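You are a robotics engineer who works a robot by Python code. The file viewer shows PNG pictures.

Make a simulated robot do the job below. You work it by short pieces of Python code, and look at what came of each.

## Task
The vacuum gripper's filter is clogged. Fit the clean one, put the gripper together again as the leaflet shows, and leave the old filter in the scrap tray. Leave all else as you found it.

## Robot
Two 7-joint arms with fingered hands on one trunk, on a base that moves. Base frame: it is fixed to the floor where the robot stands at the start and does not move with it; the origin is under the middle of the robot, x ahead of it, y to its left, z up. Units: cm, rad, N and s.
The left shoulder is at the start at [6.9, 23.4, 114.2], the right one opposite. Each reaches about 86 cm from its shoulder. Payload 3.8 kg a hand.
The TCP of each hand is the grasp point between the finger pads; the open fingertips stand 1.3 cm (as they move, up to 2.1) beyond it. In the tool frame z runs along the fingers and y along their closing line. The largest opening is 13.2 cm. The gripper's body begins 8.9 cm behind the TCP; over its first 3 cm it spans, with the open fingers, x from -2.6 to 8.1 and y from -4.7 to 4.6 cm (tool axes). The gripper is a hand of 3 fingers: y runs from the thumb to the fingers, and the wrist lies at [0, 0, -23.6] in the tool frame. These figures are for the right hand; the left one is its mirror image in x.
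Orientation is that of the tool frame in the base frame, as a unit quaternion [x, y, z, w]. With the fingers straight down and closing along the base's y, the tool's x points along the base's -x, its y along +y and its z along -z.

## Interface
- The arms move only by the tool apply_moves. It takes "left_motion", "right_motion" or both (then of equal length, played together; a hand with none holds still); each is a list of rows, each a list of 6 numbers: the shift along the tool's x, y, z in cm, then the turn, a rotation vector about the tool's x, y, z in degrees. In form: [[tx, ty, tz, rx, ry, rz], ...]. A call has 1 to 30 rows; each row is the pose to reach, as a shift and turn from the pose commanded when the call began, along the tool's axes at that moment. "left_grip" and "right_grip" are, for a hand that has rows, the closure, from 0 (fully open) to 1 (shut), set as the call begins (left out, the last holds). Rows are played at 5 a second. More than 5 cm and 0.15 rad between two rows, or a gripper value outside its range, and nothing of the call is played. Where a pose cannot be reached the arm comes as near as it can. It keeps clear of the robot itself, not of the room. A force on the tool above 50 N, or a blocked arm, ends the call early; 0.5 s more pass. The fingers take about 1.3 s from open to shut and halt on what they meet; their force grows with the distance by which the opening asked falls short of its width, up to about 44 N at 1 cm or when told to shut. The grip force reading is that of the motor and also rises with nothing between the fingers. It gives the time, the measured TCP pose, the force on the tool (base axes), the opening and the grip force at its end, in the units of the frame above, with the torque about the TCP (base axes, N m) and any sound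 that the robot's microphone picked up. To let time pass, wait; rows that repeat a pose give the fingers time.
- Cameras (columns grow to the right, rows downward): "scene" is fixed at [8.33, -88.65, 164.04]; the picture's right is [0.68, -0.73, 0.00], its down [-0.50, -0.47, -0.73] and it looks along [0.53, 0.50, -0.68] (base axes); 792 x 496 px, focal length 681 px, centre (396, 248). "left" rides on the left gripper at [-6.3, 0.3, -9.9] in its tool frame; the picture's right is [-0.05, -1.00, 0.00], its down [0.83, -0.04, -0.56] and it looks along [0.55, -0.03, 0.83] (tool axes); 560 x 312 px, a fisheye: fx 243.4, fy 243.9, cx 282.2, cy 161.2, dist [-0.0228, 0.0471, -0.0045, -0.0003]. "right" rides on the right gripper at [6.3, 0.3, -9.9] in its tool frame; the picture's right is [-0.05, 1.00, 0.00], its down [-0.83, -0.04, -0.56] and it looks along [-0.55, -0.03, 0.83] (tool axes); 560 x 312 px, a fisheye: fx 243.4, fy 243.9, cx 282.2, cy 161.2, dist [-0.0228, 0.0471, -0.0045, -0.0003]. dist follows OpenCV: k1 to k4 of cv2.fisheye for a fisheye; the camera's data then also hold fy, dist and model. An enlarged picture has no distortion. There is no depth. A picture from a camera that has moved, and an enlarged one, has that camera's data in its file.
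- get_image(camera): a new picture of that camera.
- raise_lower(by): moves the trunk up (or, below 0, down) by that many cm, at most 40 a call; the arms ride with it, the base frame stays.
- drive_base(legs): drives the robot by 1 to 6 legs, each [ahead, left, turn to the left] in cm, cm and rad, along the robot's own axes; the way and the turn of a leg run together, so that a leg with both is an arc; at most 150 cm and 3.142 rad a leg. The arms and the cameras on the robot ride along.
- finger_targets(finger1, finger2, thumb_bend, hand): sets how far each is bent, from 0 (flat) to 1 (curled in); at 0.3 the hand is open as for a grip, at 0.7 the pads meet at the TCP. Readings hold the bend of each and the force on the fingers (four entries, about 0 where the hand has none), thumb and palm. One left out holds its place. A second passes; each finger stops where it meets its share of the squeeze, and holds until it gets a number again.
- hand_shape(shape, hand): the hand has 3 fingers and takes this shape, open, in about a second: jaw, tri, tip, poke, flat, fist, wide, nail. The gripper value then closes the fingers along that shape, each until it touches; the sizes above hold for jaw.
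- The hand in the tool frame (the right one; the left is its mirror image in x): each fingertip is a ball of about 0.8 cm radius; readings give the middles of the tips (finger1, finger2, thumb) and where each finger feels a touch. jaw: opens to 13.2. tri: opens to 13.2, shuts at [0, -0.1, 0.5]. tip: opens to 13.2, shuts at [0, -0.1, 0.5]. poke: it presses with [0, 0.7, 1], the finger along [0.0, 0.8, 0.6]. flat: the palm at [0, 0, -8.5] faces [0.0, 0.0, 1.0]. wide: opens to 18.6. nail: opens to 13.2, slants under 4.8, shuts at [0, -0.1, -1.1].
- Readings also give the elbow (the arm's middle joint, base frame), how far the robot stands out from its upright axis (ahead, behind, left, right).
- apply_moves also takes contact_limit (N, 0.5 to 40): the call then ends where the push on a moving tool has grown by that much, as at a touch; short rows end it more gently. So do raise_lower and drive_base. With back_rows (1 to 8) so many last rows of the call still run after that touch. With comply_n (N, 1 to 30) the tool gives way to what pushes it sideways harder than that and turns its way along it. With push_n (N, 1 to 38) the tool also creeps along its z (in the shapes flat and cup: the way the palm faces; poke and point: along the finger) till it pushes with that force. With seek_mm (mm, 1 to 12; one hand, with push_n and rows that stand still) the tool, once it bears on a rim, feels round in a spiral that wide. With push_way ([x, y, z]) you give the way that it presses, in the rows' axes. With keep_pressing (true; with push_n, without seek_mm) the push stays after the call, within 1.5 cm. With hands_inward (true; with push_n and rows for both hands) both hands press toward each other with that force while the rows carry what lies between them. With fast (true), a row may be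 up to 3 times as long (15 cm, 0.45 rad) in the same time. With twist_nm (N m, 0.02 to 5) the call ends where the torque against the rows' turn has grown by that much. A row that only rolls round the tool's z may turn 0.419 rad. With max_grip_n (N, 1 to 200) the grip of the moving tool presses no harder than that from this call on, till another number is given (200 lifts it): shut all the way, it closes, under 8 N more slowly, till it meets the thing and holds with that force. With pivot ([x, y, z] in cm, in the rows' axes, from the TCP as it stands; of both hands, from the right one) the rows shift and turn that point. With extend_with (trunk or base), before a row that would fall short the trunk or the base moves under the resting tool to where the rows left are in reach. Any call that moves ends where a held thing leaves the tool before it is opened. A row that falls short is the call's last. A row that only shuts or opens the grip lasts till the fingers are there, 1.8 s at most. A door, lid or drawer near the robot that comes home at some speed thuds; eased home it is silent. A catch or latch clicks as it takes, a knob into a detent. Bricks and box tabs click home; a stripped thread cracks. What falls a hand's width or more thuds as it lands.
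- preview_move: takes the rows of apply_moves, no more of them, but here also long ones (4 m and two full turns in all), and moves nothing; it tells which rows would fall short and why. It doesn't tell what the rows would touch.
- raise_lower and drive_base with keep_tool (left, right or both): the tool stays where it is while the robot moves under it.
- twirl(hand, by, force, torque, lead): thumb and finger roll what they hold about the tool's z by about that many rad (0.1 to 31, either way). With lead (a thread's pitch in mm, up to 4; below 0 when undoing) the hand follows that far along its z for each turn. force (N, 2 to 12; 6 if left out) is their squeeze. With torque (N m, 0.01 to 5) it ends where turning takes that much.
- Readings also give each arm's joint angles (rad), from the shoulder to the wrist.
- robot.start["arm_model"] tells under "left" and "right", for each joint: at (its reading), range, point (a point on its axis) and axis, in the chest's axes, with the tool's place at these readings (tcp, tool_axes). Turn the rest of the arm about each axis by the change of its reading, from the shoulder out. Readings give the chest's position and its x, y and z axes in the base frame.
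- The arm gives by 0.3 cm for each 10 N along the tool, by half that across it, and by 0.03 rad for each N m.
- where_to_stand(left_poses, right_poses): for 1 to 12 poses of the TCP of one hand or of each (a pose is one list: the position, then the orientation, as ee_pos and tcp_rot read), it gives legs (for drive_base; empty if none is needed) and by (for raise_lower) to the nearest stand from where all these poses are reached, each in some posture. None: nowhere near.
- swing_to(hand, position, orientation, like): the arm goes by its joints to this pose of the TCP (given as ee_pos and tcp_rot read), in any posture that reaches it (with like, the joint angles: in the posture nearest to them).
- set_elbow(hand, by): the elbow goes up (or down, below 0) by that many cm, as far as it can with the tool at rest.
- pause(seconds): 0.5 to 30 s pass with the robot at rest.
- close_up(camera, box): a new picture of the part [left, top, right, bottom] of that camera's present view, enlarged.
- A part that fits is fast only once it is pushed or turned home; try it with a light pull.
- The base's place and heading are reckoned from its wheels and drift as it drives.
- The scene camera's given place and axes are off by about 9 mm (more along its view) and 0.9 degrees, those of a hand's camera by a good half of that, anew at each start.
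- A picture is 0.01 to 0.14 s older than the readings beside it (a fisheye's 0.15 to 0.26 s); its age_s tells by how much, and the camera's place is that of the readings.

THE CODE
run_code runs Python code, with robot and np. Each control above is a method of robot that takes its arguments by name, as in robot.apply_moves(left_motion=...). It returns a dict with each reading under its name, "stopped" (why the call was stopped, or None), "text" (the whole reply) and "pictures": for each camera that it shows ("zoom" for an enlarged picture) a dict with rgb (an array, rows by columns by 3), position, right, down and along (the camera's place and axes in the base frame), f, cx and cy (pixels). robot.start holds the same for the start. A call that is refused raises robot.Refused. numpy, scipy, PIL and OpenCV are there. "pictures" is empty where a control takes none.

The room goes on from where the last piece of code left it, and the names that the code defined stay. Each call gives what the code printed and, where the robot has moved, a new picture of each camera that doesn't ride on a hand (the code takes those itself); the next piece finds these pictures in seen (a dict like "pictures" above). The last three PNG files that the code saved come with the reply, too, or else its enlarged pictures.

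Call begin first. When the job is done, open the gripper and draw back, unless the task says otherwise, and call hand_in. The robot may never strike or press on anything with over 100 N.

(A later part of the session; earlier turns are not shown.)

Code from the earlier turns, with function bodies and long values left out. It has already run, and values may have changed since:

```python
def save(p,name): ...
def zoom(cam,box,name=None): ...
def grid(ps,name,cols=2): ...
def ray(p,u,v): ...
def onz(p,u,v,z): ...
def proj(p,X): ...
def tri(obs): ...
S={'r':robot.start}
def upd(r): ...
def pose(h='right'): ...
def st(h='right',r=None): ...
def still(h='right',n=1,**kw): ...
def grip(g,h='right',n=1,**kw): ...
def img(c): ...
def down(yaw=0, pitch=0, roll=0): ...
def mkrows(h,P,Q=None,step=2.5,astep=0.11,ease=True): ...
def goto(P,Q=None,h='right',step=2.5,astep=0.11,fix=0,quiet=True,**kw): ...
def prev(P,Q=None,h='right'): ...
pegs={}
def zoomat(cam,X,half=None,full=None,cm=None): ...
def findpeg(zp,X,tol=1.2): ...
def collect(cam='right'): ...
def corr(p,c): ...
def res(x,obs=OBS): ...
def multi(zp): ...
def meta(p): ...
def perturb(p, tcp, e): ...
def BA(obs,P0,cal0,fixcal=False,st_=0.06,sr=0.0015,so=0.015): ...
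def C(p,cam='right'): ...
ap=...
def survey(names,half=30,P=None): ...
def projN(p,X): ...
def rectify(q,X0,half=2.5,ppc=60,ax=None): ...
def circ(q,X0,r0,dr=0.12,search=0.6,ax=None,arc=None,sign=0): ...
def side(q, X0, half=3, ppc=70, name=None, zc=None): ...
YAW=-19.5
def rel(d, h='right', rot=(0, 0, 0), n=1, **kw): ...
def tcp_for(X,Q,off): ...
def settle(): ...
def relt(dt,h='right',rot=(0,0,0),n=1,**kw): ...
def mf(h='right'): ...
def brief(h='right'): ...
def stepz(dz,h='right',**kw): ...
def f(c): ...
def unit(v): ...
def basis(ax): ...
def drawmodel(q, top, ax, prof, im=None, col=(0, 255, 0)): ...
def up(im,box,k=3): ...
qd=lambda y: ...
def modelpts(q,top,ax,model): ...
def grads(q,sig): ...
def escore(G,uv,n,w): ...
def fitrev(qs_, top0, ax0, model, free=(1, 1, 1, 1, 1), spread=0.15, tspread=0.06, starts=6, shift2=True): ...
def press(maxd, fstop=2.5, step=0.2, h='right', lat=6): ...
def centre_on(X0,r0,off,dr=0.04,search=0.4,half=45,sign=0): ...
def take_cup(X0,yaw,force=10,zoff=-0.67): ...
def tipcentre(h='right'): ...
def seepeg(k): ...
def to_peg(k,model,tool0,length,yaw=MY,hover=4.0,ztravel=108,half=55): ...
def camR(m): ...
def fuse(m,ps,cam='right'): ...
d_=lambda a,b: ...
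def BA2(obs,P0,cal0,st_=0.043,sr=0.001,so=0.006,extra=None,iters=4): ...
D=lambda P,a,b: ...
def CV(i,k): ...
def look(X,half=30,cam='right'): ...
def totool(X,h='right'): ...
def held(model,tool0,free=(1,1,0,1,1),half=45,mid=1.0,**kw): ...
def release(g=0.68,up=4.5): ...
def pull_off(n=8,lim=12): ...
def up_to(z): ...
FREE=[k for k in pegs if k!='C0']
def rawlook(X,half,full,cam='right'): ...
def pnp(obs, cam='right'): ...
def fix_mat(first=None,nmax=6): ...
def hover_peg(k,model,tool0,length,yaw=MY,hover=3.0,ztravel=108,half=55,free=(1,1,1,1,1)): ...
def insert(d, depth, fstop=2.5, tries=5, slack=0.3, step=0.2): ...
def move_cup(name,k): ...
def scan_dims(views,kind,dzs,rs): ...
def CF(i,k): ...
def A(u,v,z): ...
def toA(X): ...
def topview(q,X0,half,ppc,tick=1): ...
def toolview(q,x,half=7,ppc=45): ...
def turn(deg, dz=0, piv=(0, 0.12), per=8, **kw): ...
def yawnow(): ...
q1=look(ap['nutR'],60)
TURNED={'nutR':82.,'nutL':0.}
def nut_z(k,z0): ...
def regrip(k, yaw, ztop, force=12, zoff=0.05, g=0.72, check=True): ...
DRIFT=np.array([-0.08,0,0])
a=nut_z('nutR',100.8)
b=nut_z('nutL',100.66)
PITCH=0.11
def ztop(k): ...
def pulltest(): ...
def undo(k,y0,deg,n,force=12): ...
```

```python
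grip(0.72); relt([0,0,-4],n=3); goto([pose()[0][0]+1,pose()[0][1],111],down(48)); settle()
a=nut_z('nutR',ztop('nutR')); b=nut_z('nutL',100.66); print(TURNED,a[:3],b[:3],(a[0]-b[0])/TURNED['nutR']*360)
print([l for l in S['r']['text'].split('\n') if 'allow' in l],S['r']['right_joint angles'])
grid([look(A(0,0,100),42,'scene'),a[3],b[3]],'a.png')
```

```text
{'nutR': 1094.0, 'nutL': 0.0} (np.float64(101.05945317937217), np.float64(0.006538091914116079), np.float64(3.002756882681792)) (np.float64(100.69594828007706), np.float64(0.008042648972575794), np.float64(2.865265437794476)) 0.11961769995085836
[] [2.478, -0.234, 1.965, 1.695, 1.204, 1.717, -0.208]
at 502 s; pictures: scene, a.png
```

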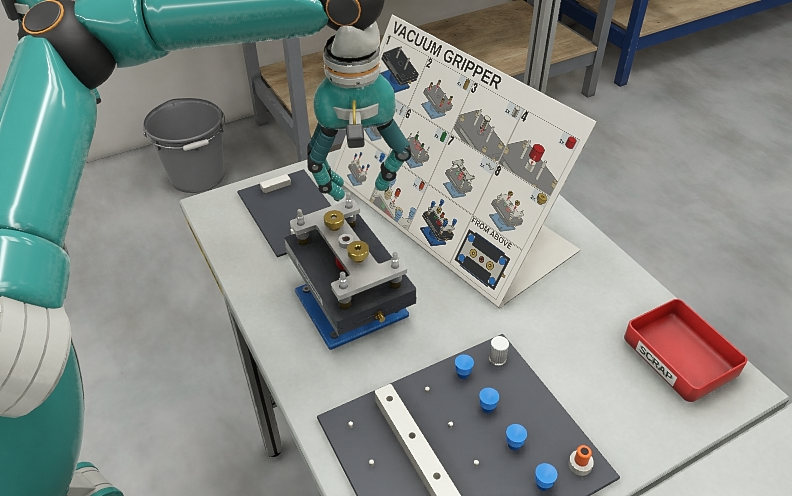

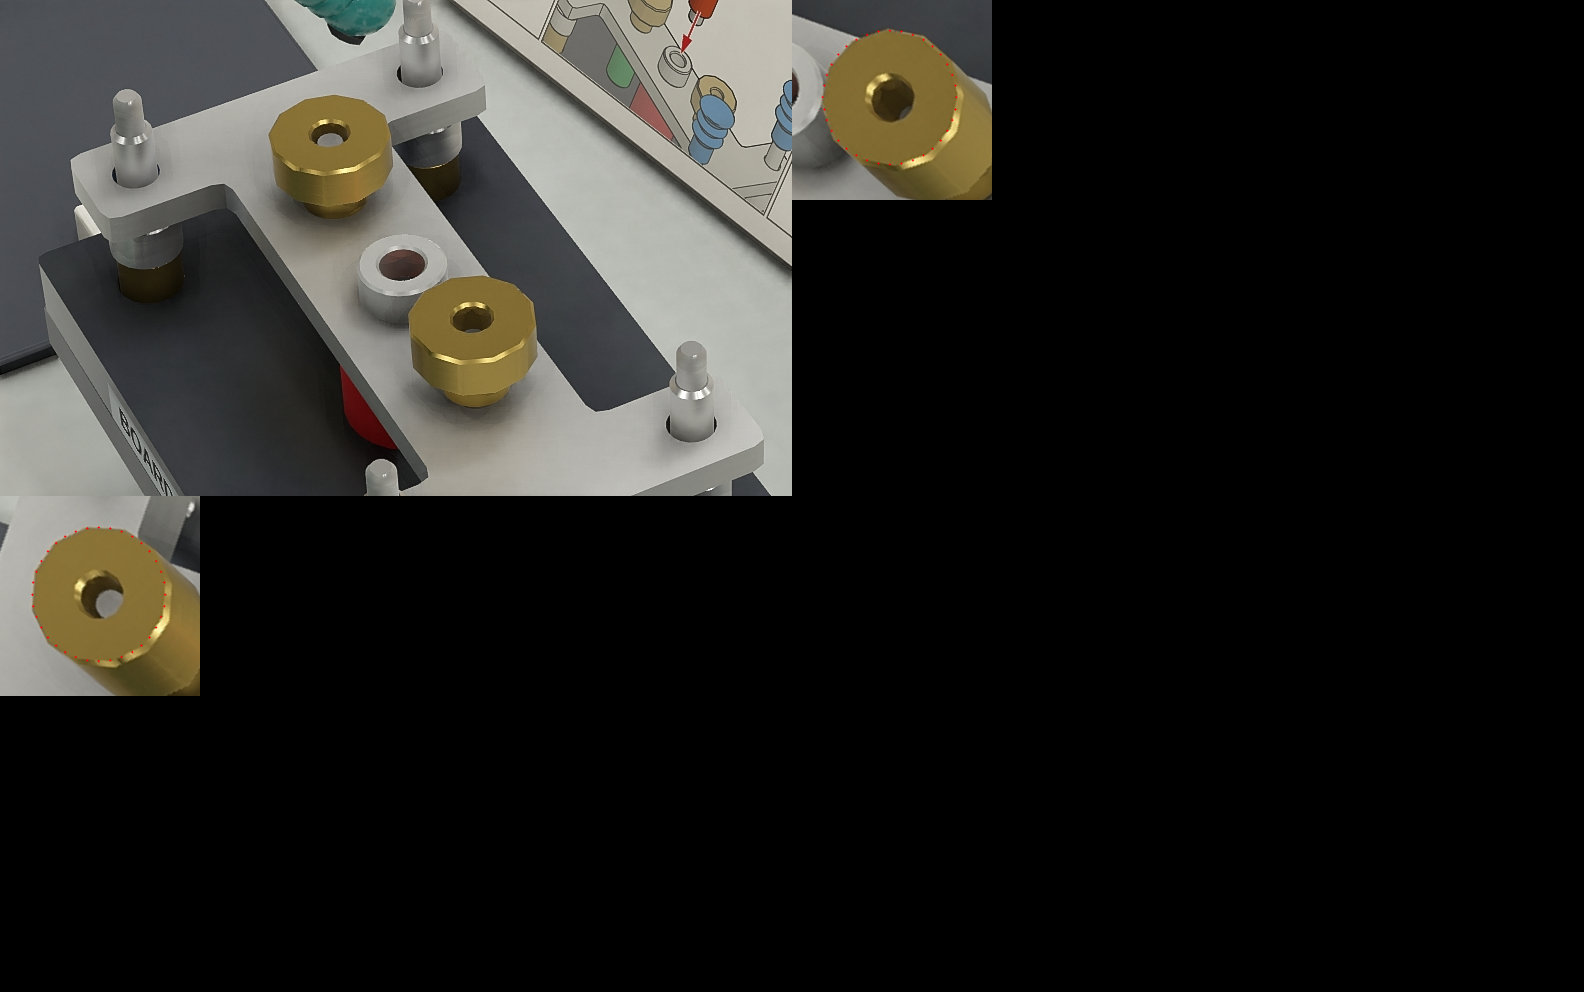

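```python
PITCH=0.121
goto(tcp_for(np.r_[ap['nutR'][:2],ztop('nutR')],down(48),[0,0,2.5]),down(48))
def undo(k,y0,deg,n,force=12):
    for i in range(n):
        c_=regrip(k,y0,ztop(k),force=force); piv=np.clip(0.35*c_+0.65*np.array([0.03,0.17]),-0.15,0.3)
        r=turn(deg,dz=PITCH*deg/360,per=12,piv=piv,twist_nm=0.4); TURNED[k]+=deg; print(TURNED[k],c_,'%.1f'%yawnow(),end=' '); brief()
        if r['stopped']: return None
        free,F=pulltest(); print('   pull',free,F)
        if free: return True
    return False
print(undo('nutR',-100,270,4))
grid([look(np.r_[ap['nutR'][:2],101.3],60),look(ap['nutR'],42,'scene')],'a.png')
```

```text
1364.0 [0.158 0.234] 170.4 pos [53.03, -40.28, 101.06] F [-1.77  0.12 -3.21] M [-0.01, 0.0, -0.05] open 2.11 ff [5.8, 7.5, 0.0, 0.0, 9.0, 0.0]  []
   pull False -9.12
1634.0 [-0.082  0.348] -144.6 pos [53.22, -40.39, 102.19] F [-0.2 -0.2  3.5] M [0.04, 0.06, -0.01] open 1.31 ff [4.8, 5.4, 0.0, 0.1, 10.9, 0.1]  []
   pull False -4.65
OFF by 1.1078586576581155 ['right hand out of reach, approached as far as the arm can: row 1 (row 1: joint 3, 7 at its end (1 is at the shoulder); short by 0.3 cm and 0.087 rad)']
1904.0 [-0.037  0.946] -141.9 pos [53.32, -40.29, 103.48] F [ 0.2 -0.8  1.1] M [0.05, 0.0, 0.05] open 0.0 ff [0.1, 0.0, 0.0, 0.1, 0.0, 0.0]  []
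   pull True -0.55
True
at 539 s; pictures: scene, a.png
```

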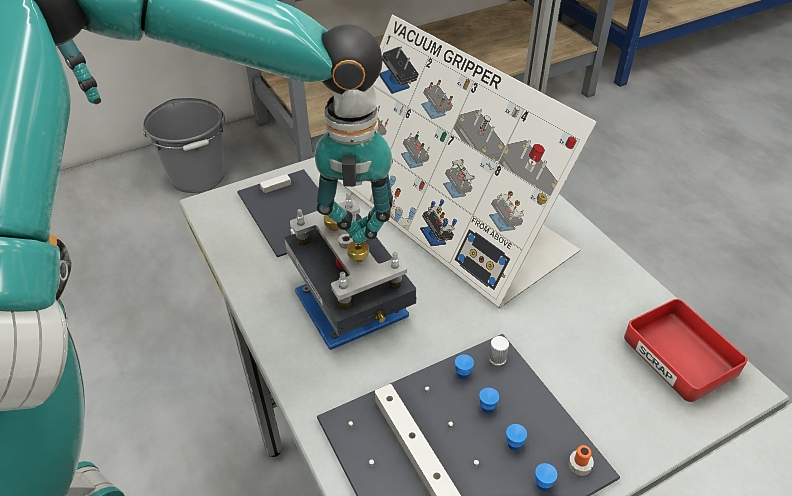

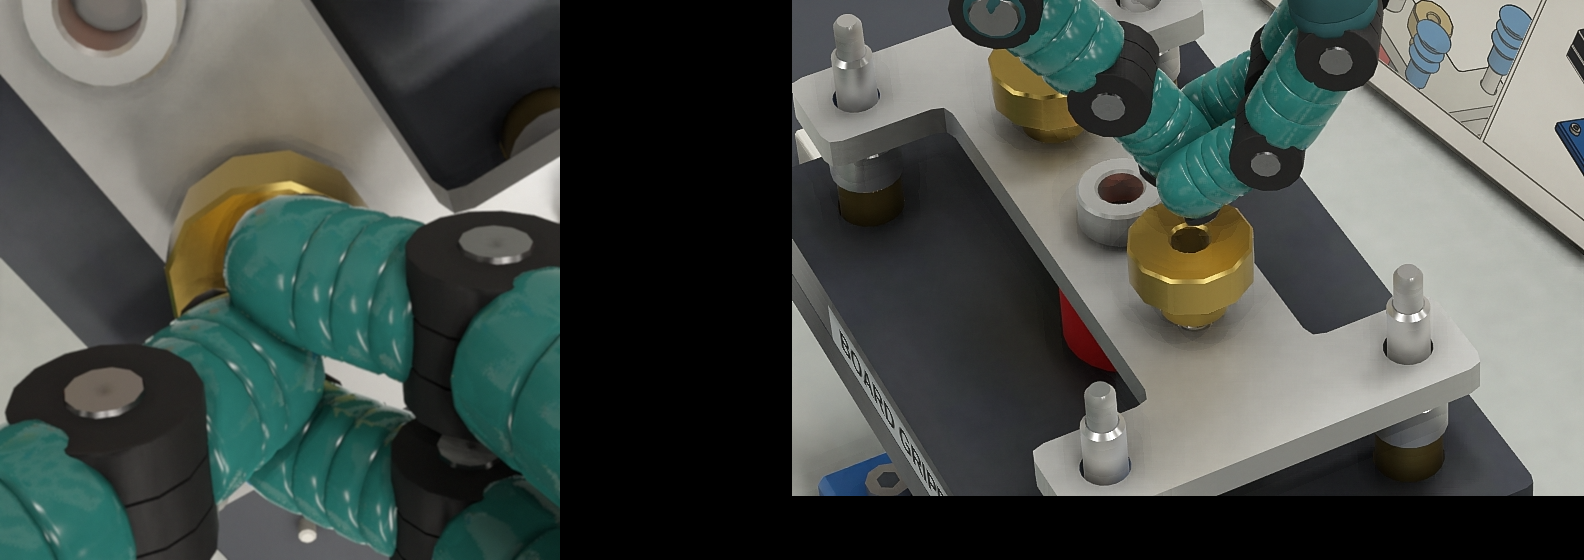

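```python
print(S['r']['right_joint angles'])
def yawu():
    y=yawnow(); j=36-np.degrees(S['r']['right_joint angles'][6]); return y+360*np.round((j-y)/360)
def goyaw(P,yaw,**kw):
    y0=yawu(); p0=pose()[0]; n=int(np.ceil(abs(yaw-y0)/150+1e-6))
    for i in range(1,n+1):
        r=goto(p0+(np.array(P)-p0)*i/n,down(y0+(yaw-y0)*i/n),**kw)
        assert not r['stopped'] and 'out of reach' not in r['text'],r['text']
    return r
rel([0,0,3],rot=(0,0,30),n=5); st(); print(yawu())
grip(0.72); goyaw([54,-40,111],48); settle(); st(); print(S['r']['right_joint angles'],S['r']['right_elbow'])
a=nut_z('nutR',101.2); b=nut_z('nutL',100.66); print(TURNED,a[:3],b[:3],(a[0]-b[0])/0.121*360)
grid([look(A(0,0,100),42,'scene'),a[3],b[3]],'a.png')
```

```text
[2.747, -0.031, 2.555, 1.794, 0.925, 1.211, -3.009]
t=540.0 right pos [53.35, -40.23, 106.85] yaw -172.1 zax [-0.026 -0.008 -1.   ] F [0.1, 0.3, 0.6] M [0.0, -0.01, 0.0] open 0.0 gf 12.2 ff [0.0, 0.0, 0.0, 0.0, 0.0, 0.0] tips [[1.14, 0.33, 0.38], [-1.15, 0.22, 0.37], [0.05, -0.38, 0.14]]  
187.9132372699924
t=546.5 right pos [54.07, -40.09, 111.18] yaw 48.0 zax [ 0.002 -0.005 -1.   ] F [-0.8, 0.4, -0.6] M [0.01, 0.03, -0.01] open 3.63 gf 0.1 ff [0.1, 0.0, 0.1, 0.0, 0.0, 0.0] tips [[1.15, 2.74, 0.62], [-1.14, 2.73, 0.59], [0.05, -2.75, 0.4]]  
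[2.529, -0.239, 1.976, 1.703, 1.178, 1.714, -0.199] [34.5, -18.08, 129.05]
{'nutR': 1904.0, 'nutL': 0.0} (np.float64(101.15006943931351), np.float64(0.006467731285621385), np.float64(3.033409249124463)) (np.float64(100.69574581788015), np.float64(0.008309830585149369), np.float64(2.891870024854325)) 1351.7066422810722
at 547 s; pictures: scene, a.png
```

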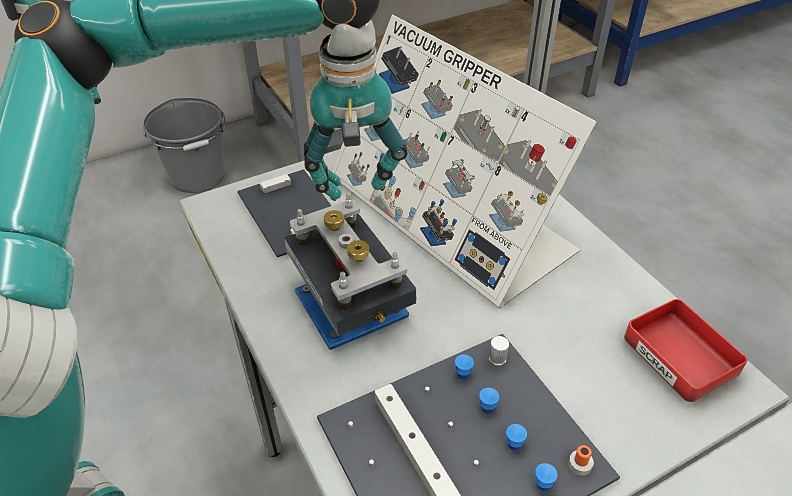

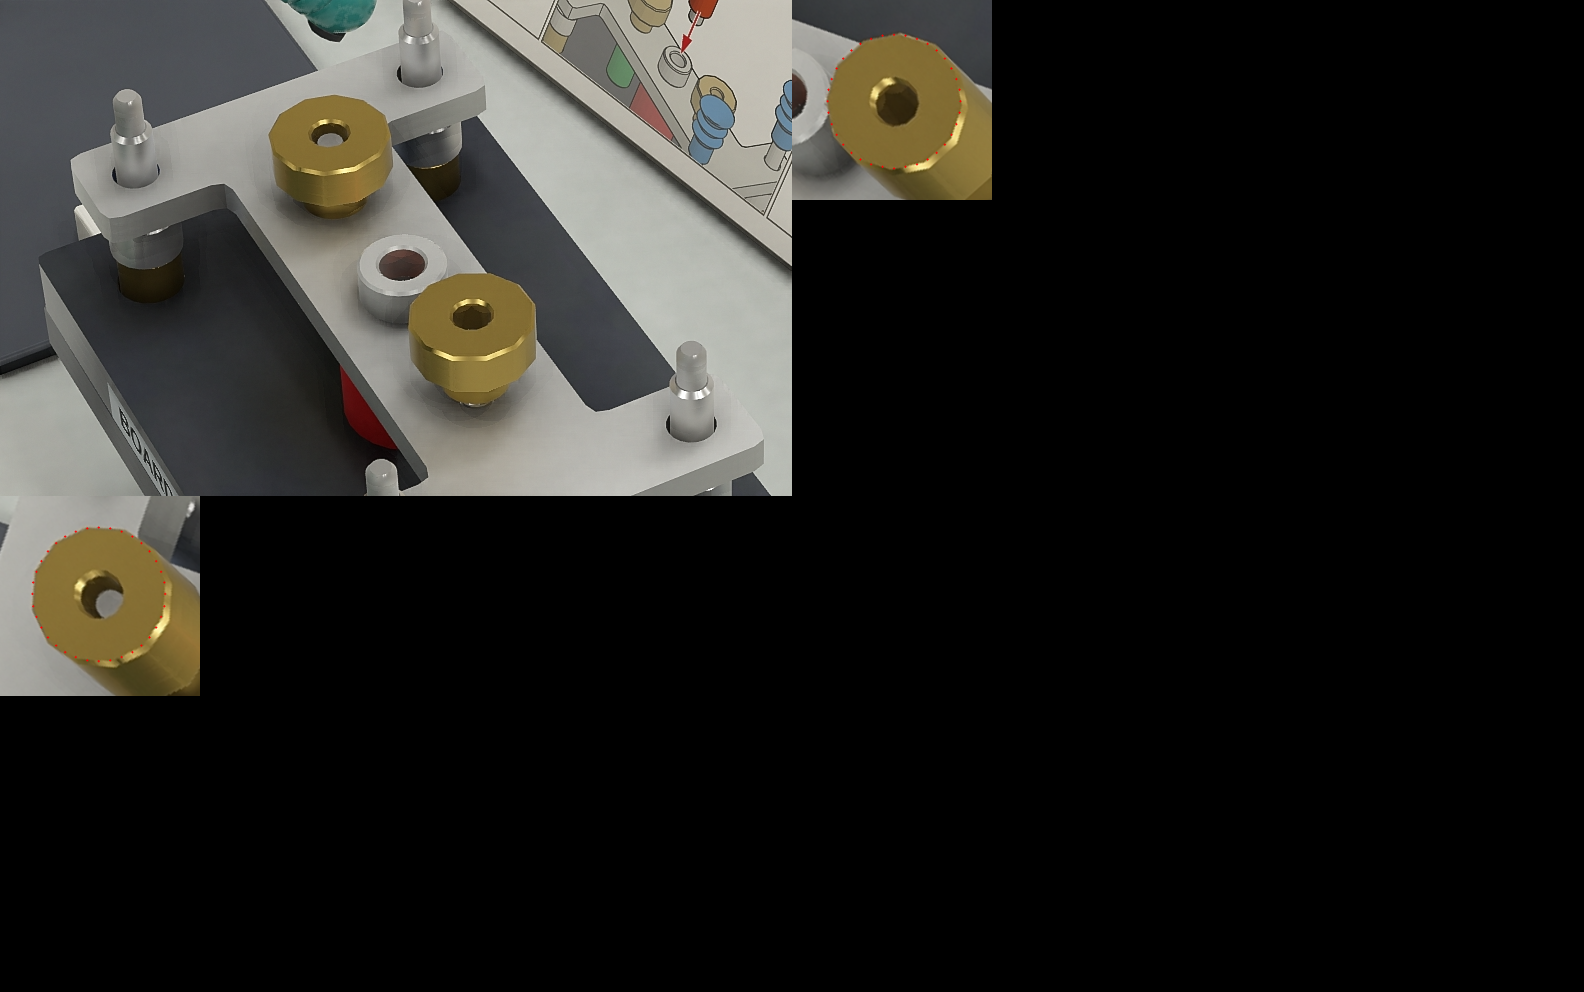

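```python
TURNED['nutR']=1364.; PITCH=0.12
def regrip(k,yaw,ztop,force=12,zoff=0.05,g=0.72):
    grip(g)
    X0=np.r_[ap[k][:2],ztop]; off=np.array([0,0.13,zoff])
    if pose()[0][2]<ztop+1.5: relt([0,0,-1.9],n=2)
    goyaw(tcp_for(X0+DRIFT,down(yaw),off+[0,0,1.9]),yaw,astep=0.14)
    settle(); q=look(X0,45); X,r_,sc_,im=circ(q,X0,1.36,0.02,0.4); d=totool(X)-off
    if sc_<2.3: print('weak',sc_); d=totool(X0+DRIFT)-off
    r=relt(d,n=3,contact_limit=4); assert not r['stopped']
    grip(1.0,max_grip_n=force); still(n=3)
    assert 1.6<S['r']['right_opening']<2.4,S['r']['right_opening']
    return tipcentre()[0]
def undo(k,y0,deg,n,force=12,pull=True):
    for i in range(n):
        c_=regrip(k,y0,ztop(k),force=force); piv=np.clip(0.35*c_+0.65*np.array([0.03,0.17]),-0.15,0.3)
        r=turn(deg,dz=PITCH*deg/360,per=12,piv=piv,twist_nm=0.4); got=yawu()-y0; TURNED[k]+=round(got); print(TURNED[k],c_,'%.1f'%yawu(),end=' '); brief()
        if r['stopped'] or abs(got-deg)>5: return None
        if pull:
            free,F=pulltest(); print('   pull',free,F)
            if free: return True
    return False
print(undo('nutR',-90,240,4))
grid([look(np.r_[ap['nutR'][:2],101.3],60),look(ap['nutR'],42,'scene')],'a.png')
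```

```text
1604.0 [-0.016  0.167] 149.7 pos [52.77, -40.23, 101.12] F [-6.91  6.41  1.01] M [-0.02, 0.06, -0.14] open 1.79 ff [8.8, 11.0, 0.0, 0.0, 11.3, 0.0]  []
   pull False -1.71
1844.0 [0.096 0.106] 150.1 pos [53.16, -40.44, 101.34] F [-0.92 -0.65 -0.58] M [0.02, 0.0, 0.0] open 1.89 ff [6.2, 6.3, 0.1, 0.0, 9.5, 0.1]  []
   pull True -0.67
True
at 581 s; pictures: scene, a.png
```

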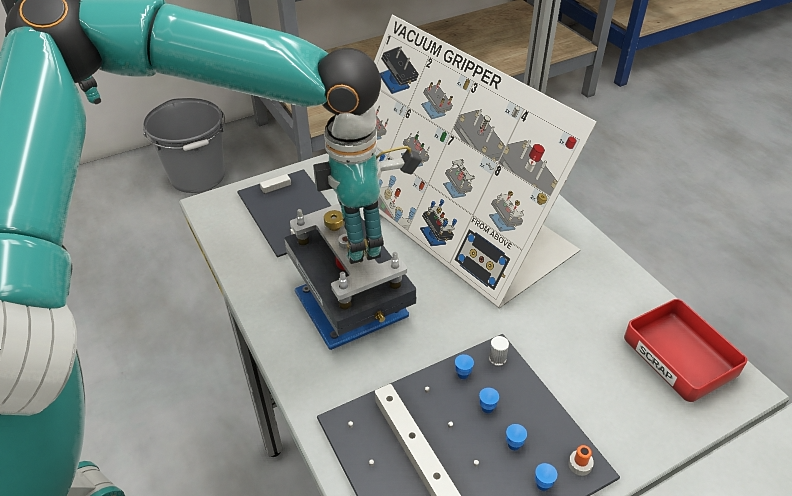

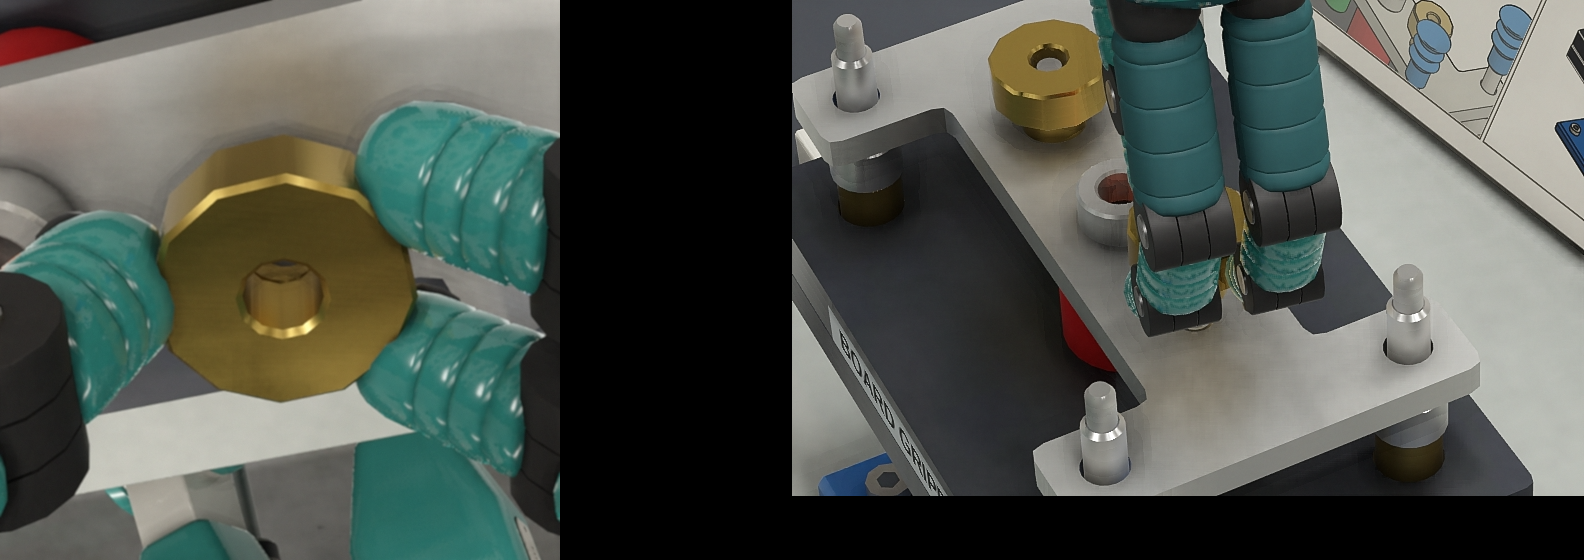

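```python
for i in range(4):
    r=stepz(0.35,contact_limit=5)
    if r['stopped']: break
assert not r['stopped']
rel([0,0,3],n=2); goyaw([53.2,-40.5,108],48); settle(); brief()
MN=[('full',0,1.29,1),('far',0.1,1.385,1),('near',1.15,1.385,1.5),('sil',0.15,1.1,1.39),('full',0,0.47,1.5)]
vs=[(CV(i,k),ap[k]) for i in (0,1,2,3) for k in ('nutL','nutR')]
print(scan_dims(vs,'full',np.arange(-0.1,0.1,0.02),np.arange(0.38,0.55,0.01)),scan_dims(vs,'far',np.arange(-0.04,0.2,0.02),np.arange(1.3,1.45,0.01)),scan_dims(vs,'near',np.arange(-0.04,0.2,0.02),np.arange(1.2,1.45,0.01)),scan_dims(vs,'near',np.arange(0.9,1.4,0.02),np.arange(1.3,1.45,0.01)))
tt,at,im1=held(MN,[0,0.15,0.05],half=58,starts=3,mid=0.5,free=(1,1,1,1,1)); print(tipcentre())
grid([im1,look(A(0,-3.8,103),42,'scene')],'a.png')
```

```text
pos [53.11, -40.39, 102.03] F [-0.02 -0.18 -0.59] M [0.02, 0.0, -0.01] open 1.97 ff [6.7, 7.1, 0.0, 0.0, 11.1, 0.0]  []
pos [53.09, -40.47, 102.31] F [ 0.27  0.05 -0.75] M [0.02, 0.0, 0.01] open 1.98 ff [6.7, 7.0, 0.1, 0.1, 11.1, 0.0]  []
pos [53.22, -40.38, 102.64] F [ 0.07 -0.04 -0.64] M [-0.01, 0.0, 0.0] open 1.98 ff [6.8, 7.0, 0.0, 0.1, 11.0, 0.0]  []
pos [53.26, -40.38, 103.14] F [-0.12  0.18 -0.45] M [0.0, 0.03, -0.02] open 1.98 ff [6.6, 6.9, 0.1, 0.0, 11.2, 0.1]  []
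pos [53.09, -40.36, 107.97] F [ 0.3   0.53 -0.38] M [-0.01, -0.03, -0.02] open 1.98 ff [6.7, 7.0, 0.0, 0.0, 11.1, 0.1]  []
[4.268 0.    0.49 ] [4.035 0.    1.35 ] [3.937 0.    1.35 ] [2.947 1.02  1.42 ]
held top [ 0.091  0.103 -0.203] tilt [ 4.2 -2.7] score 2.62
(array([0.12 , 0.138]), np.float64(1.114995655451045))
at 590 s; pictures: scene, a.png
```

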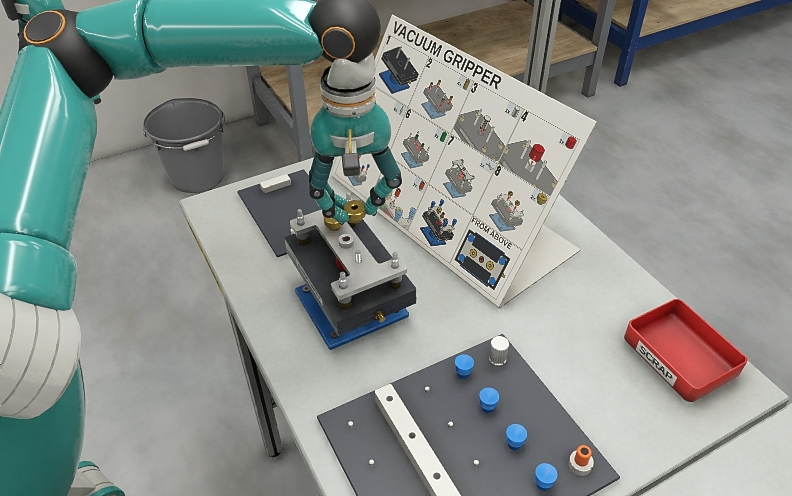

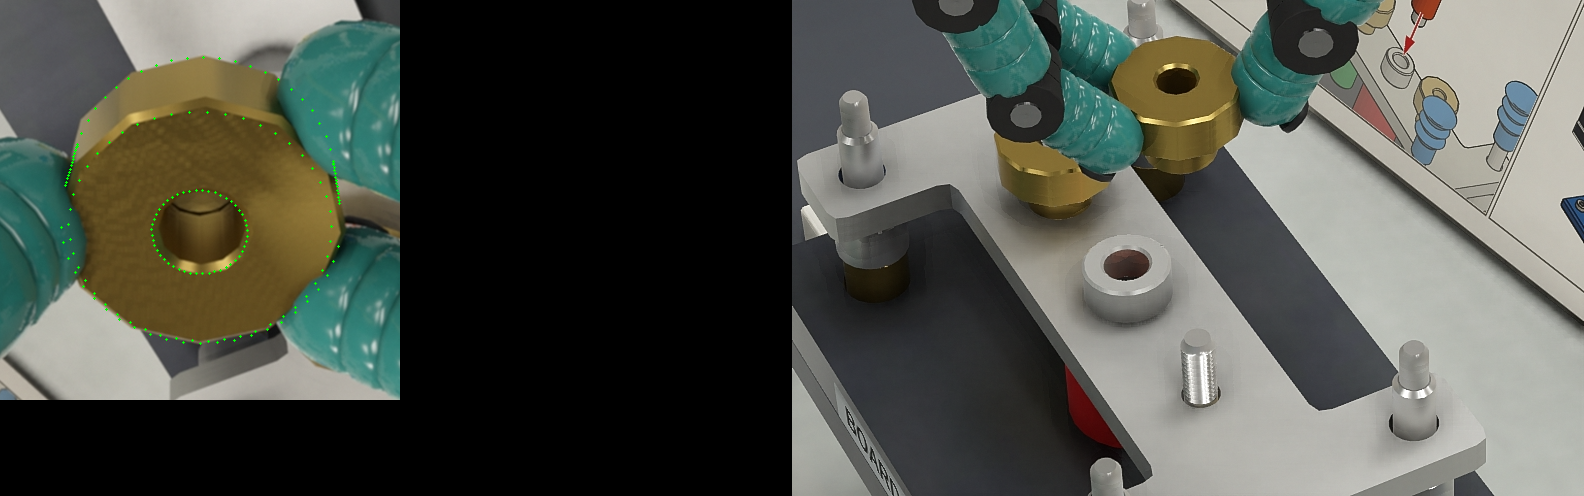

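```python
MN=[('full',0,0.49,2),('full',0,1.35,1),('near',1.02,1.40,1)]
def fix_mat(nmax=6):
    full=img('right'); fq=C(full); obs=[]; p=pose()[0]
    for k in sorted(FREE,key=lambda k:np.linalg.norm(pegs[k]-p)):
        u,v=proj(fq,pegs[k])
        if not(90<u<470 and 14<v<150): continue
        m=rawlook(pegs[k],26,full); uv=findpeg(C(m),pegs[k],0.5)
        if uv is not None: obs.append((m,uv,pegs[k]))
        if len(obs)>=nmax: break
    return pnp(obs)
d,bot,im1=hover_peg('B2',MN,[0.05,0.12,-0.1],2.1,yaw=YAW,hover=3.5,half=58,free=(1,1,1,0,0))
ok=insert(d,0.75); print(ok)
grid([im1,look(pegs['B2']+[0,0,1],70),look(pegs['B2']+[0,0,2],42,'scene')],'a.png',3)
```

```text
held top [-0.025  0.096 -0.024] tilt [-0.  0.] score 4.30
pnp n=4 shift [ 0.185 -0.024  0.019] rot [-0.012  0.002  0.018] res 0.002
bottom [-0.025  0.096  2.076] d [ 0.257 -0.145  3.608]
pnp n=4 shift [ 0.161 -0.084 -0.024] rot [ 0.003 -0.004 -0.006] res 0.002
bottom [-0.025  0.096  2.076] d [ 0.081 -0.026  3.622]
pnp n=4 shift [ 0.131 -0.019  0.032] rot [-0.014  0.003  0.056] res 0.007
bottom [-0.025  0.096  2.076] d [-0.057  0.029  3.583]
pos [45.56, -67.06, 89.5] F [-0.1  -0.03 -0.22] M [0.01, -0.02, -0.01] open 1.87 ff [7.0, 6.8, 0.0, 0.0, 10.9, 0.0]  []
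pos [45.74, -67.04, 89.07] F [-0.17  0.06 -0.84] M [0.02, -0.02, 0.01] open 1.87 ff [6.8, 6.9, 0.1, 0.0, 10.9, 0.0]  []
pos [45.61, -66.82, 88.99] F [-0.26 -0.01 -0.63] M [0.03, 0.02, 0.0] open 1.87 ff [6.9, 6.9, 0.0, 0.1, 10.9, 0.0]  []
pos [45.64, -66.95, 88.83] F [-0.16 -0.21 -0.66] M [0.01, -0.03, 0.03] open 1.87 ff [6.9, 7.0, 0.0, 0.1, 11.0, 0.0]  []
pos [45.64, -66.89, 88.65] F [0.32 0.34 1.25] M [-0.02, 0.0, -0.01] open 1.87 ff [7.1, 7.0, 0.0, 0.1, 11.2, 0.0]  []
pos [45.65, -66.97, 88.72] F [0.14 0.04 5.71] M [-0.02, -0.01, 0.0] open 1.9 ff [7.9, 7.4, 0.1, 0.0, 12.5, 0.0]  []
went in 0.59 of 0.75
True
at 605 s; pictures: scene
```

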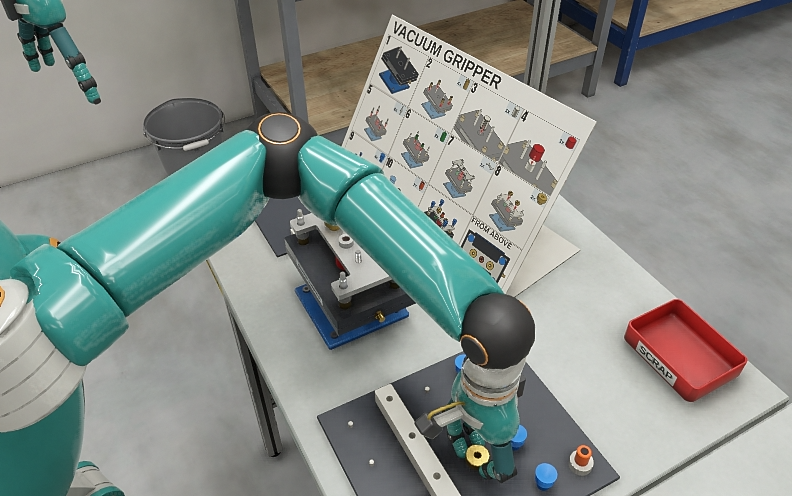

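```python
stepz(0.15); release(0.68); FREE.remove('B2')
q=look(np.r_[pegs['B2'][:2],88.6],50)
up_to(107); goyaw([*ap['nutL'][:2],107],12)
goto(tcp_for(ap['nutL'],down(12),[0,0,2.5]),down(12))
c_=regrip('nutL',12,100.62,force=15); print(c_)
for i in range(3):
    r=turn(5,per=2.5,piv=(0.03,0.17),twist_nm=0.6); print('%.1f'%yawnow(),end=' '); brief()
r=turn(75,dz=0.025,per=8,piv=(0.03,0.17),twist_nm=0.4); brief(); TURNED['nutL']=82.
print(undo('nutL',12,90,7,pull=False))
grid([q,look(ap['nutL'],60)],'a.png')
```

```text
pos [45.61, -66.95, 88.75] F [ 0.77 -0.99  3.02] M [0.01, 0.02, -0.02] open 1.9 ff [7.0, 7.7, 0.0, 0.1, 12.4, 0.0]  []
pos [45.64, -67.02, 88.52] F [0.24 0.24 0.03] M [0.02, 0.03, 0.01] open 4.09 ff [0.0, 0.0, 0.0, 0.0, 0.1, 0.1]  []
[-0.156  0.177]
16.6 pos [55.68, -33.53, 100.63] F [-0.01 -0.15 -0.06] M [0.03, 0.02, -0.09] open 1.94 ff [6.2, 8.1, 0.0, 0.0, 13.8, 0.1]  []
21.6 pos [55.68, -33.51, 100.65] F [ 1.43 -1.56 -1.17] M [0.01, -0.01, -0.1] open 1.93 ff [5.8, 7.7, 0.0, 0.0, 14.1, 0.0]  []
26.5 pos [55.7, -33.48, 100.67] F [ 0.56 -2.17 -2.56] M [-0.06, -0.01, -0.09] open 1.87 ff [6.1, 7.0, 0.0, 0.0, 14.6, 0.1]  []
pos [55.75, -33.27, 100.72] F [ 1.82 -1.65  0.26] M [0.01, -0.03, -0.06] open 1.8 ff [7.9, 6.8, 0.0, 0.0, 14.0, 0.0]  []
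172.0 [0.059 0.131] 102.2 pos [55.78, -33.23, 100.89] F [-2.6  -1.5   0.05] M [-0.04, 0.03, 0.01] open 2.06 ff [7.6, 5.8, 0.1, 0.0, 8.2, 0.0]  []
262.0 [0.076 0.255] 101.9 pos [55.71, -33.21, 100.76] F [ 2.02 -0.68 -0.03] M [-0.04, -0.01, -0.06] open 1.9 ff [7.0, 5.0, 0.1, 0.0, 12.1, 0.0]  []
353.0 [0.003 0.092] 102.5 pos [55.76, -33.22, 100.94] F [-1.91  2.57 -0.03] M [-0.01, 0.03, -0.06] open 1.9 ff [6.8, 7.2, 0.0, 0.0, 10.1, 0.0]  []
443.0 [0.015 0.267] 102.3 pos [55.93, -33.31, 100.9] F [ 1.18 -1.66 -0.15] M [-0.01, 0.01, -0.05] open 1.92 ff [6.2, 5.7, 0.0, 0.1, 10.9, 0.0]  []
533.0 [0.163 0.106] 102.2 pos [55.79, -33.17, 100.9] F [-0.38  1.23  0.25] M [0.0, -0.01, -0.07] open 1.75 ff [6.0, 5.2, 0.0, 0.1, 8.4, 0.0]  []
623.0 [-0.07   0.028] 102.2 pos [55.63, -33.49, 100.82] F [-1.73  2.03 -0.06] M [-0.02, 0.05, -0.05] open 2.02 ff [5.7, 7.2, 0.0, 0.0, 9.8, 0.0]  []
714.0 [-0.023  0.059] 102.7 pos [55.72, -33.1, 101.19] F [-4.18  0.91  2.48] M [-0.02, 0.01, -0.02] open 2.06 ff [8.9, 8.8, 0.0, 0.0, 8.5, 0.1]  []
False
at 703 s; pictures: scene, a.png
```

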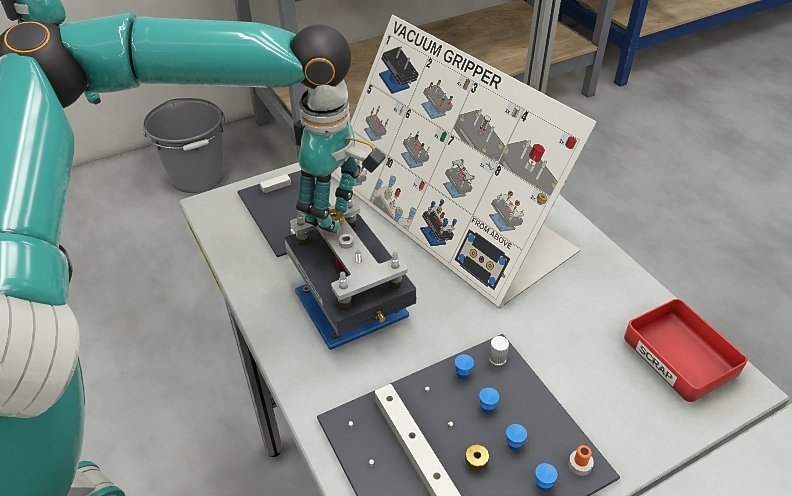

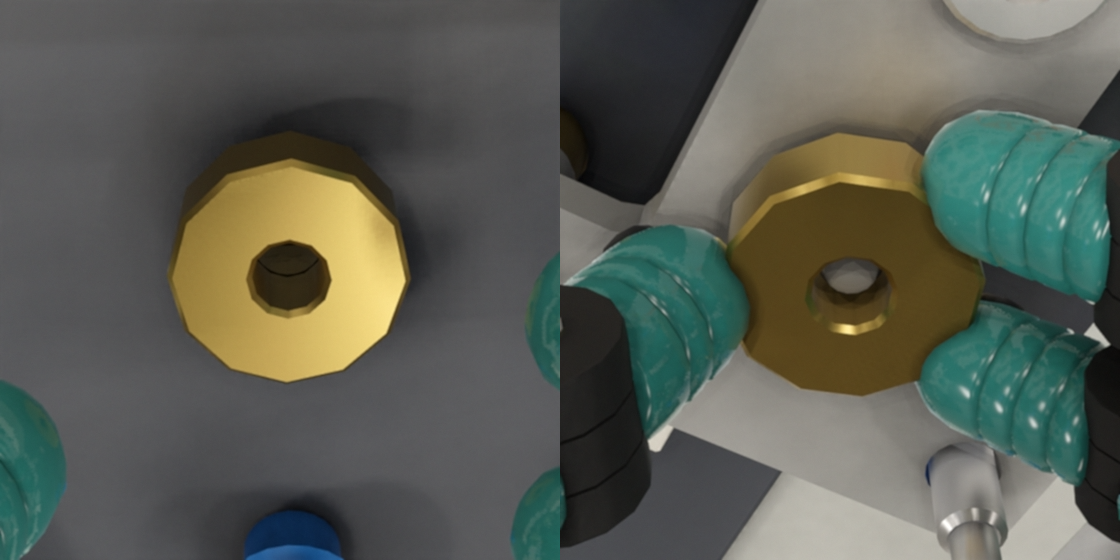

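```python
print(undo('nutL',12,90,4,pull=False))
res_=undo('nutL',-60,190,6); print(res_)
grid([look(np.r_[ap['nutL'][:2],101.3],60),look(ap['nutL'],42,'scene')],'a.png')
```

```text
804.0 [0.11  0.111] 102.3 pos [55.75, -33.19, 100.87] F [-0.28  0.77  0.41] M [0.0, 0.04, -0.06] open 2.0 ff [5.9, 6.3, 0.0, 0.0, 10.1, 0.0]  []
894.0 [0.038 0.096] 101.9 pos [55.78, -33.26, 101.06] F [-0.58 -0.3   0.08] M [0.03, -0.01, -0.03] open 2.01 ff [6.0, 5.6, 0.0, 0.0, 7.6, 0.0]  []
984.0 [0.08  0.131] 102.3 pos [55.67, -33.16, 101.01] F [-2.68 -1.13  3.03] M [-0.02, 0.1, -0.07] open 1.94 ff [9.6, 7.5, 0.0, 0.0, 9.9, 0.0]  []
1074.0 [0.01  0.084] 102.3 pos [55.68, -33.19, 101.18] F [ 0.24 -1.24  1.65] M [0.01, 0.02, -0.03] open 2.07 ff [7.7, 6.6, 0.0, 0.0, 11.4, 0.1]  []
False
1265.0 [-0.16   0.012] 130.6 pos [55.82, -33.45, 101.12] F [-1.11  0.88  2.41] M [0.04, 0.0, 0.01] open 2.01 ff [7.2, 7.9, 0.1, 0.0, 10.6, 0.0]  []
   pull False -5.29
1455.0 [0.166 0.119] 130.2 pos [55.6, -33.14, 101.31] F [-2.33  0.75 -0.27] M [-0.01, 0.02, -0.05] open 1.83 ff [7.3, 6.3, 0.0, 0.0, 11.1, 0.0]  []
   pull False -6.24
1645.0 [0.185 0.243] 130.2 pos [55.56, -32.87, 101.04] F [-5.13  7.37 -0.45] M [0.02, -0.02, -0.13] open 1.58 ff [9.8, 7.3, 0.0, 0.0, 11.1, 0.1]  []
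   pull False -2.05
1835.0 [0.021 0.201] 130.5 pos [55.58, -32.76, 101.22] F [-5.15  6.94 -0.56] M [0.03, -0.01, -0.03] open 1.92 ff [9.4, 3.9, 0.0, 0.0, 13.4, 0.1]  []
   pull False -2.91
2025.0 [0.11  0.129] 129.8 pos [55.47, -32.84, 101.51] F [-6.98  6.99 -0.35] M [0.03, 0.01, -0.19] open 1.71 ff [9.3, 9.5, 0.0, 0.0, 8.5, 0.0]  []
   pull False -1.87
2216.0 [-0.032  0.08 ] 130.6 pos [55.66, -33.34, 101.34] F [-0.21  0.1  -0.52] M [-0.02, 0.0, -0.01] open 1.71 ff [6.3, 6.2, 0.0, 0.1, 8.8, 0.0]  []
   pull True -0.64
True
at 855 s; pictures: scene, a.png
```

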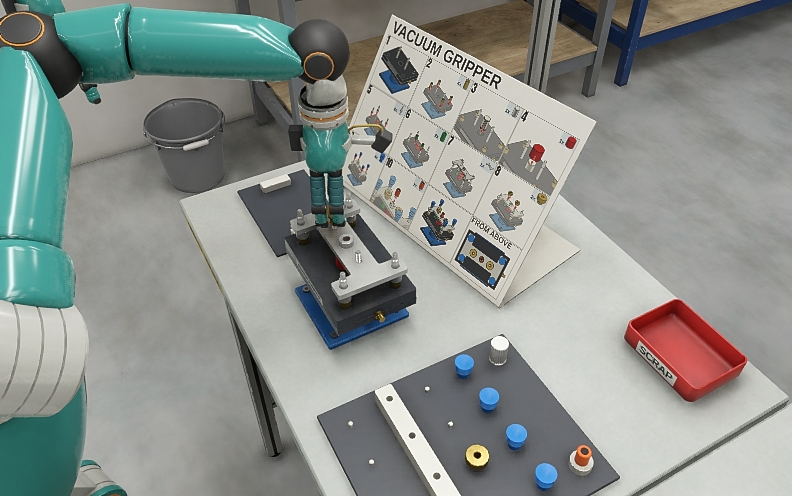

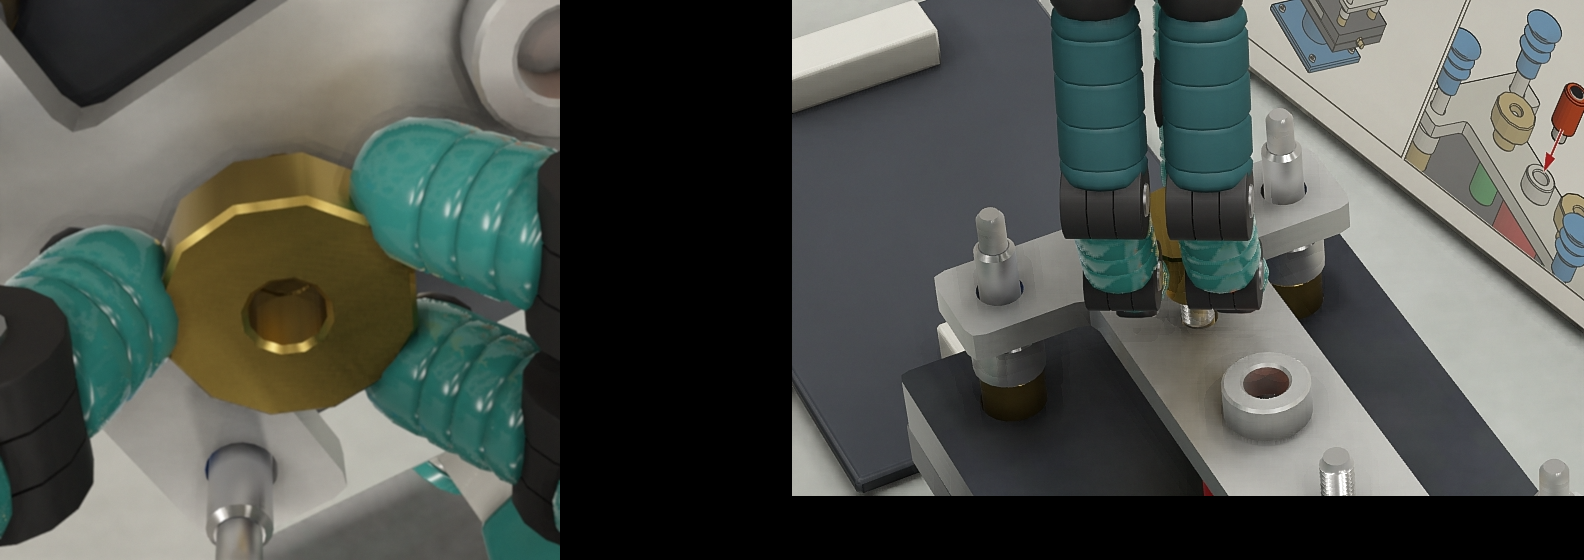

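```python
for i in range(4):
    r=stepz(0.35,contact_limit=5)
    if r['stopped']: break
assert not r['stopped']
rel([0,0,3],n=2); goyaw([55.6,-33.4,108],YAW); settle(); brief()
tt,at,im0=held(MN,[0,0.15,0.05],half=58,starts=3,mid=0.5,free=(1,1,1,1,1))
d,bot,im1=hover_peg('B0',MN,[0.05,0.12,-0.05],2.1,yaw=YAW,hover=3.5,half=58,free=(1,1,1,0,0))
ok=insert(d,0.65); print(ok)
grid([im0,im1,look(pegs['B0']+[0,0,2],42,'scene')],'a.png',2)
```

```text
pos [55.63, -33.26, 102.15] F [ 0.01 -0.26 -0.98] M [-0.02, -0.03, 0.01] open 1.68 ff [7.6, 7.4, 0.0, 0.0, 11.3, 0.0]  []
pos [55.61, -33.21, 102.44] F [-0.01 -0.03 -0.84] M [-0.01, 0.0, -0.01] open 1.67 ff [7.8, 7.8, 0.0, 0.0, 11.9, 0.0]  []
pos [55.62, -33.36, 102.82] F [-0.18 -0.01 -0.66] M [0.03, -0.02, 0.03] open 1.67 ff [7.9, 7.9, 0.0, 0.0, 11.9, 0.1]  []
pos [55.61, -33.26, 103.12] F [-0.09  0.11 -0.59] M [-0.01, 0.01, -0.01] open 1.67 ff [7.8, 7.8, 0.1, 0.0, 12.0, 0.0]  []
pos [55.87, -33.44, 108.07] F [-0.14  0.12 -0.36] M [0.01, 0.0, -0.01] open 1.68 ff [7.9, 7.8, 0.0, 0.0, 11.9, 0.0]  []
held top [-0.032  0.142 -0.054] tilt [-2.1  1. ] score 5.08
held top [-0.103  0.148  0.04 ] tilt [0. 0.] score 4.65
pnp n=2 shift [ 0.12   0.005 -0.03 ] rot [-0.002 -0.001  0.06 ] res 0.003
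bottom [-0.103  0.148  2.14 ] d [ 0.165 -0.283  3.349]
pnp n=2 shift [ 0.235 -0.025 -0.024] rot [-0.002 -0.002  0.052] res 0.003
bottom [-0.103  0.148  2.14 ] d [ 0.028 -0.026  3.347]
pos [49.51, -55.83, 89.63] F [-0.11 -0.07 -0.39] M [0.02, 0.04, 0.0] open 1.68 ff [7.8, 7.8, 0.0, 0.1, 11.8, 0.0]  []
pos [49.61, -55.75, 89.3] F [-0.19 -0.27 -0.39] M [0.01, 0.02, -0.02] open 1.68 ff [7.8, 7.8, 0.0, 0.0, 11.9, 0.0]  []
pos [49.67, -55.75, 89.17] F [-0.27  0.08 -0.96] M [0.0, 0.02, 0.02] open 1.68 ff [7.8, 7.8, 0.0, 0.0, 11.8, 0.0]  []
pos [49.7, -55.69, 88.94] F [ 0.27  0.02 -0.66] M [0.01, -0.02, -0.04] open 1.68 ff [7.8, 7.7, 0.0, 0.0, 11.8, 0.0]  []
pos [49.63, -55.7, 88.82] F [ 0.3  -0.15  0.29] M [0.04, 0.0, 0.05] open 1.68 ff [7.9, 7.9, 0.0, 0.1, 12.0, 0.1]  []
pos [49.62, -55.7, 88.77] F [-0.78 -0.21  3.94] M [0.01, 0.04, 0.0] open 1.68 ff [8.2, 8.3, 0.0, 0.1, 12.6, 0.0]  []
went in 0.60 of 0.65
True
at 879 s; pictures: scene, a.png
```

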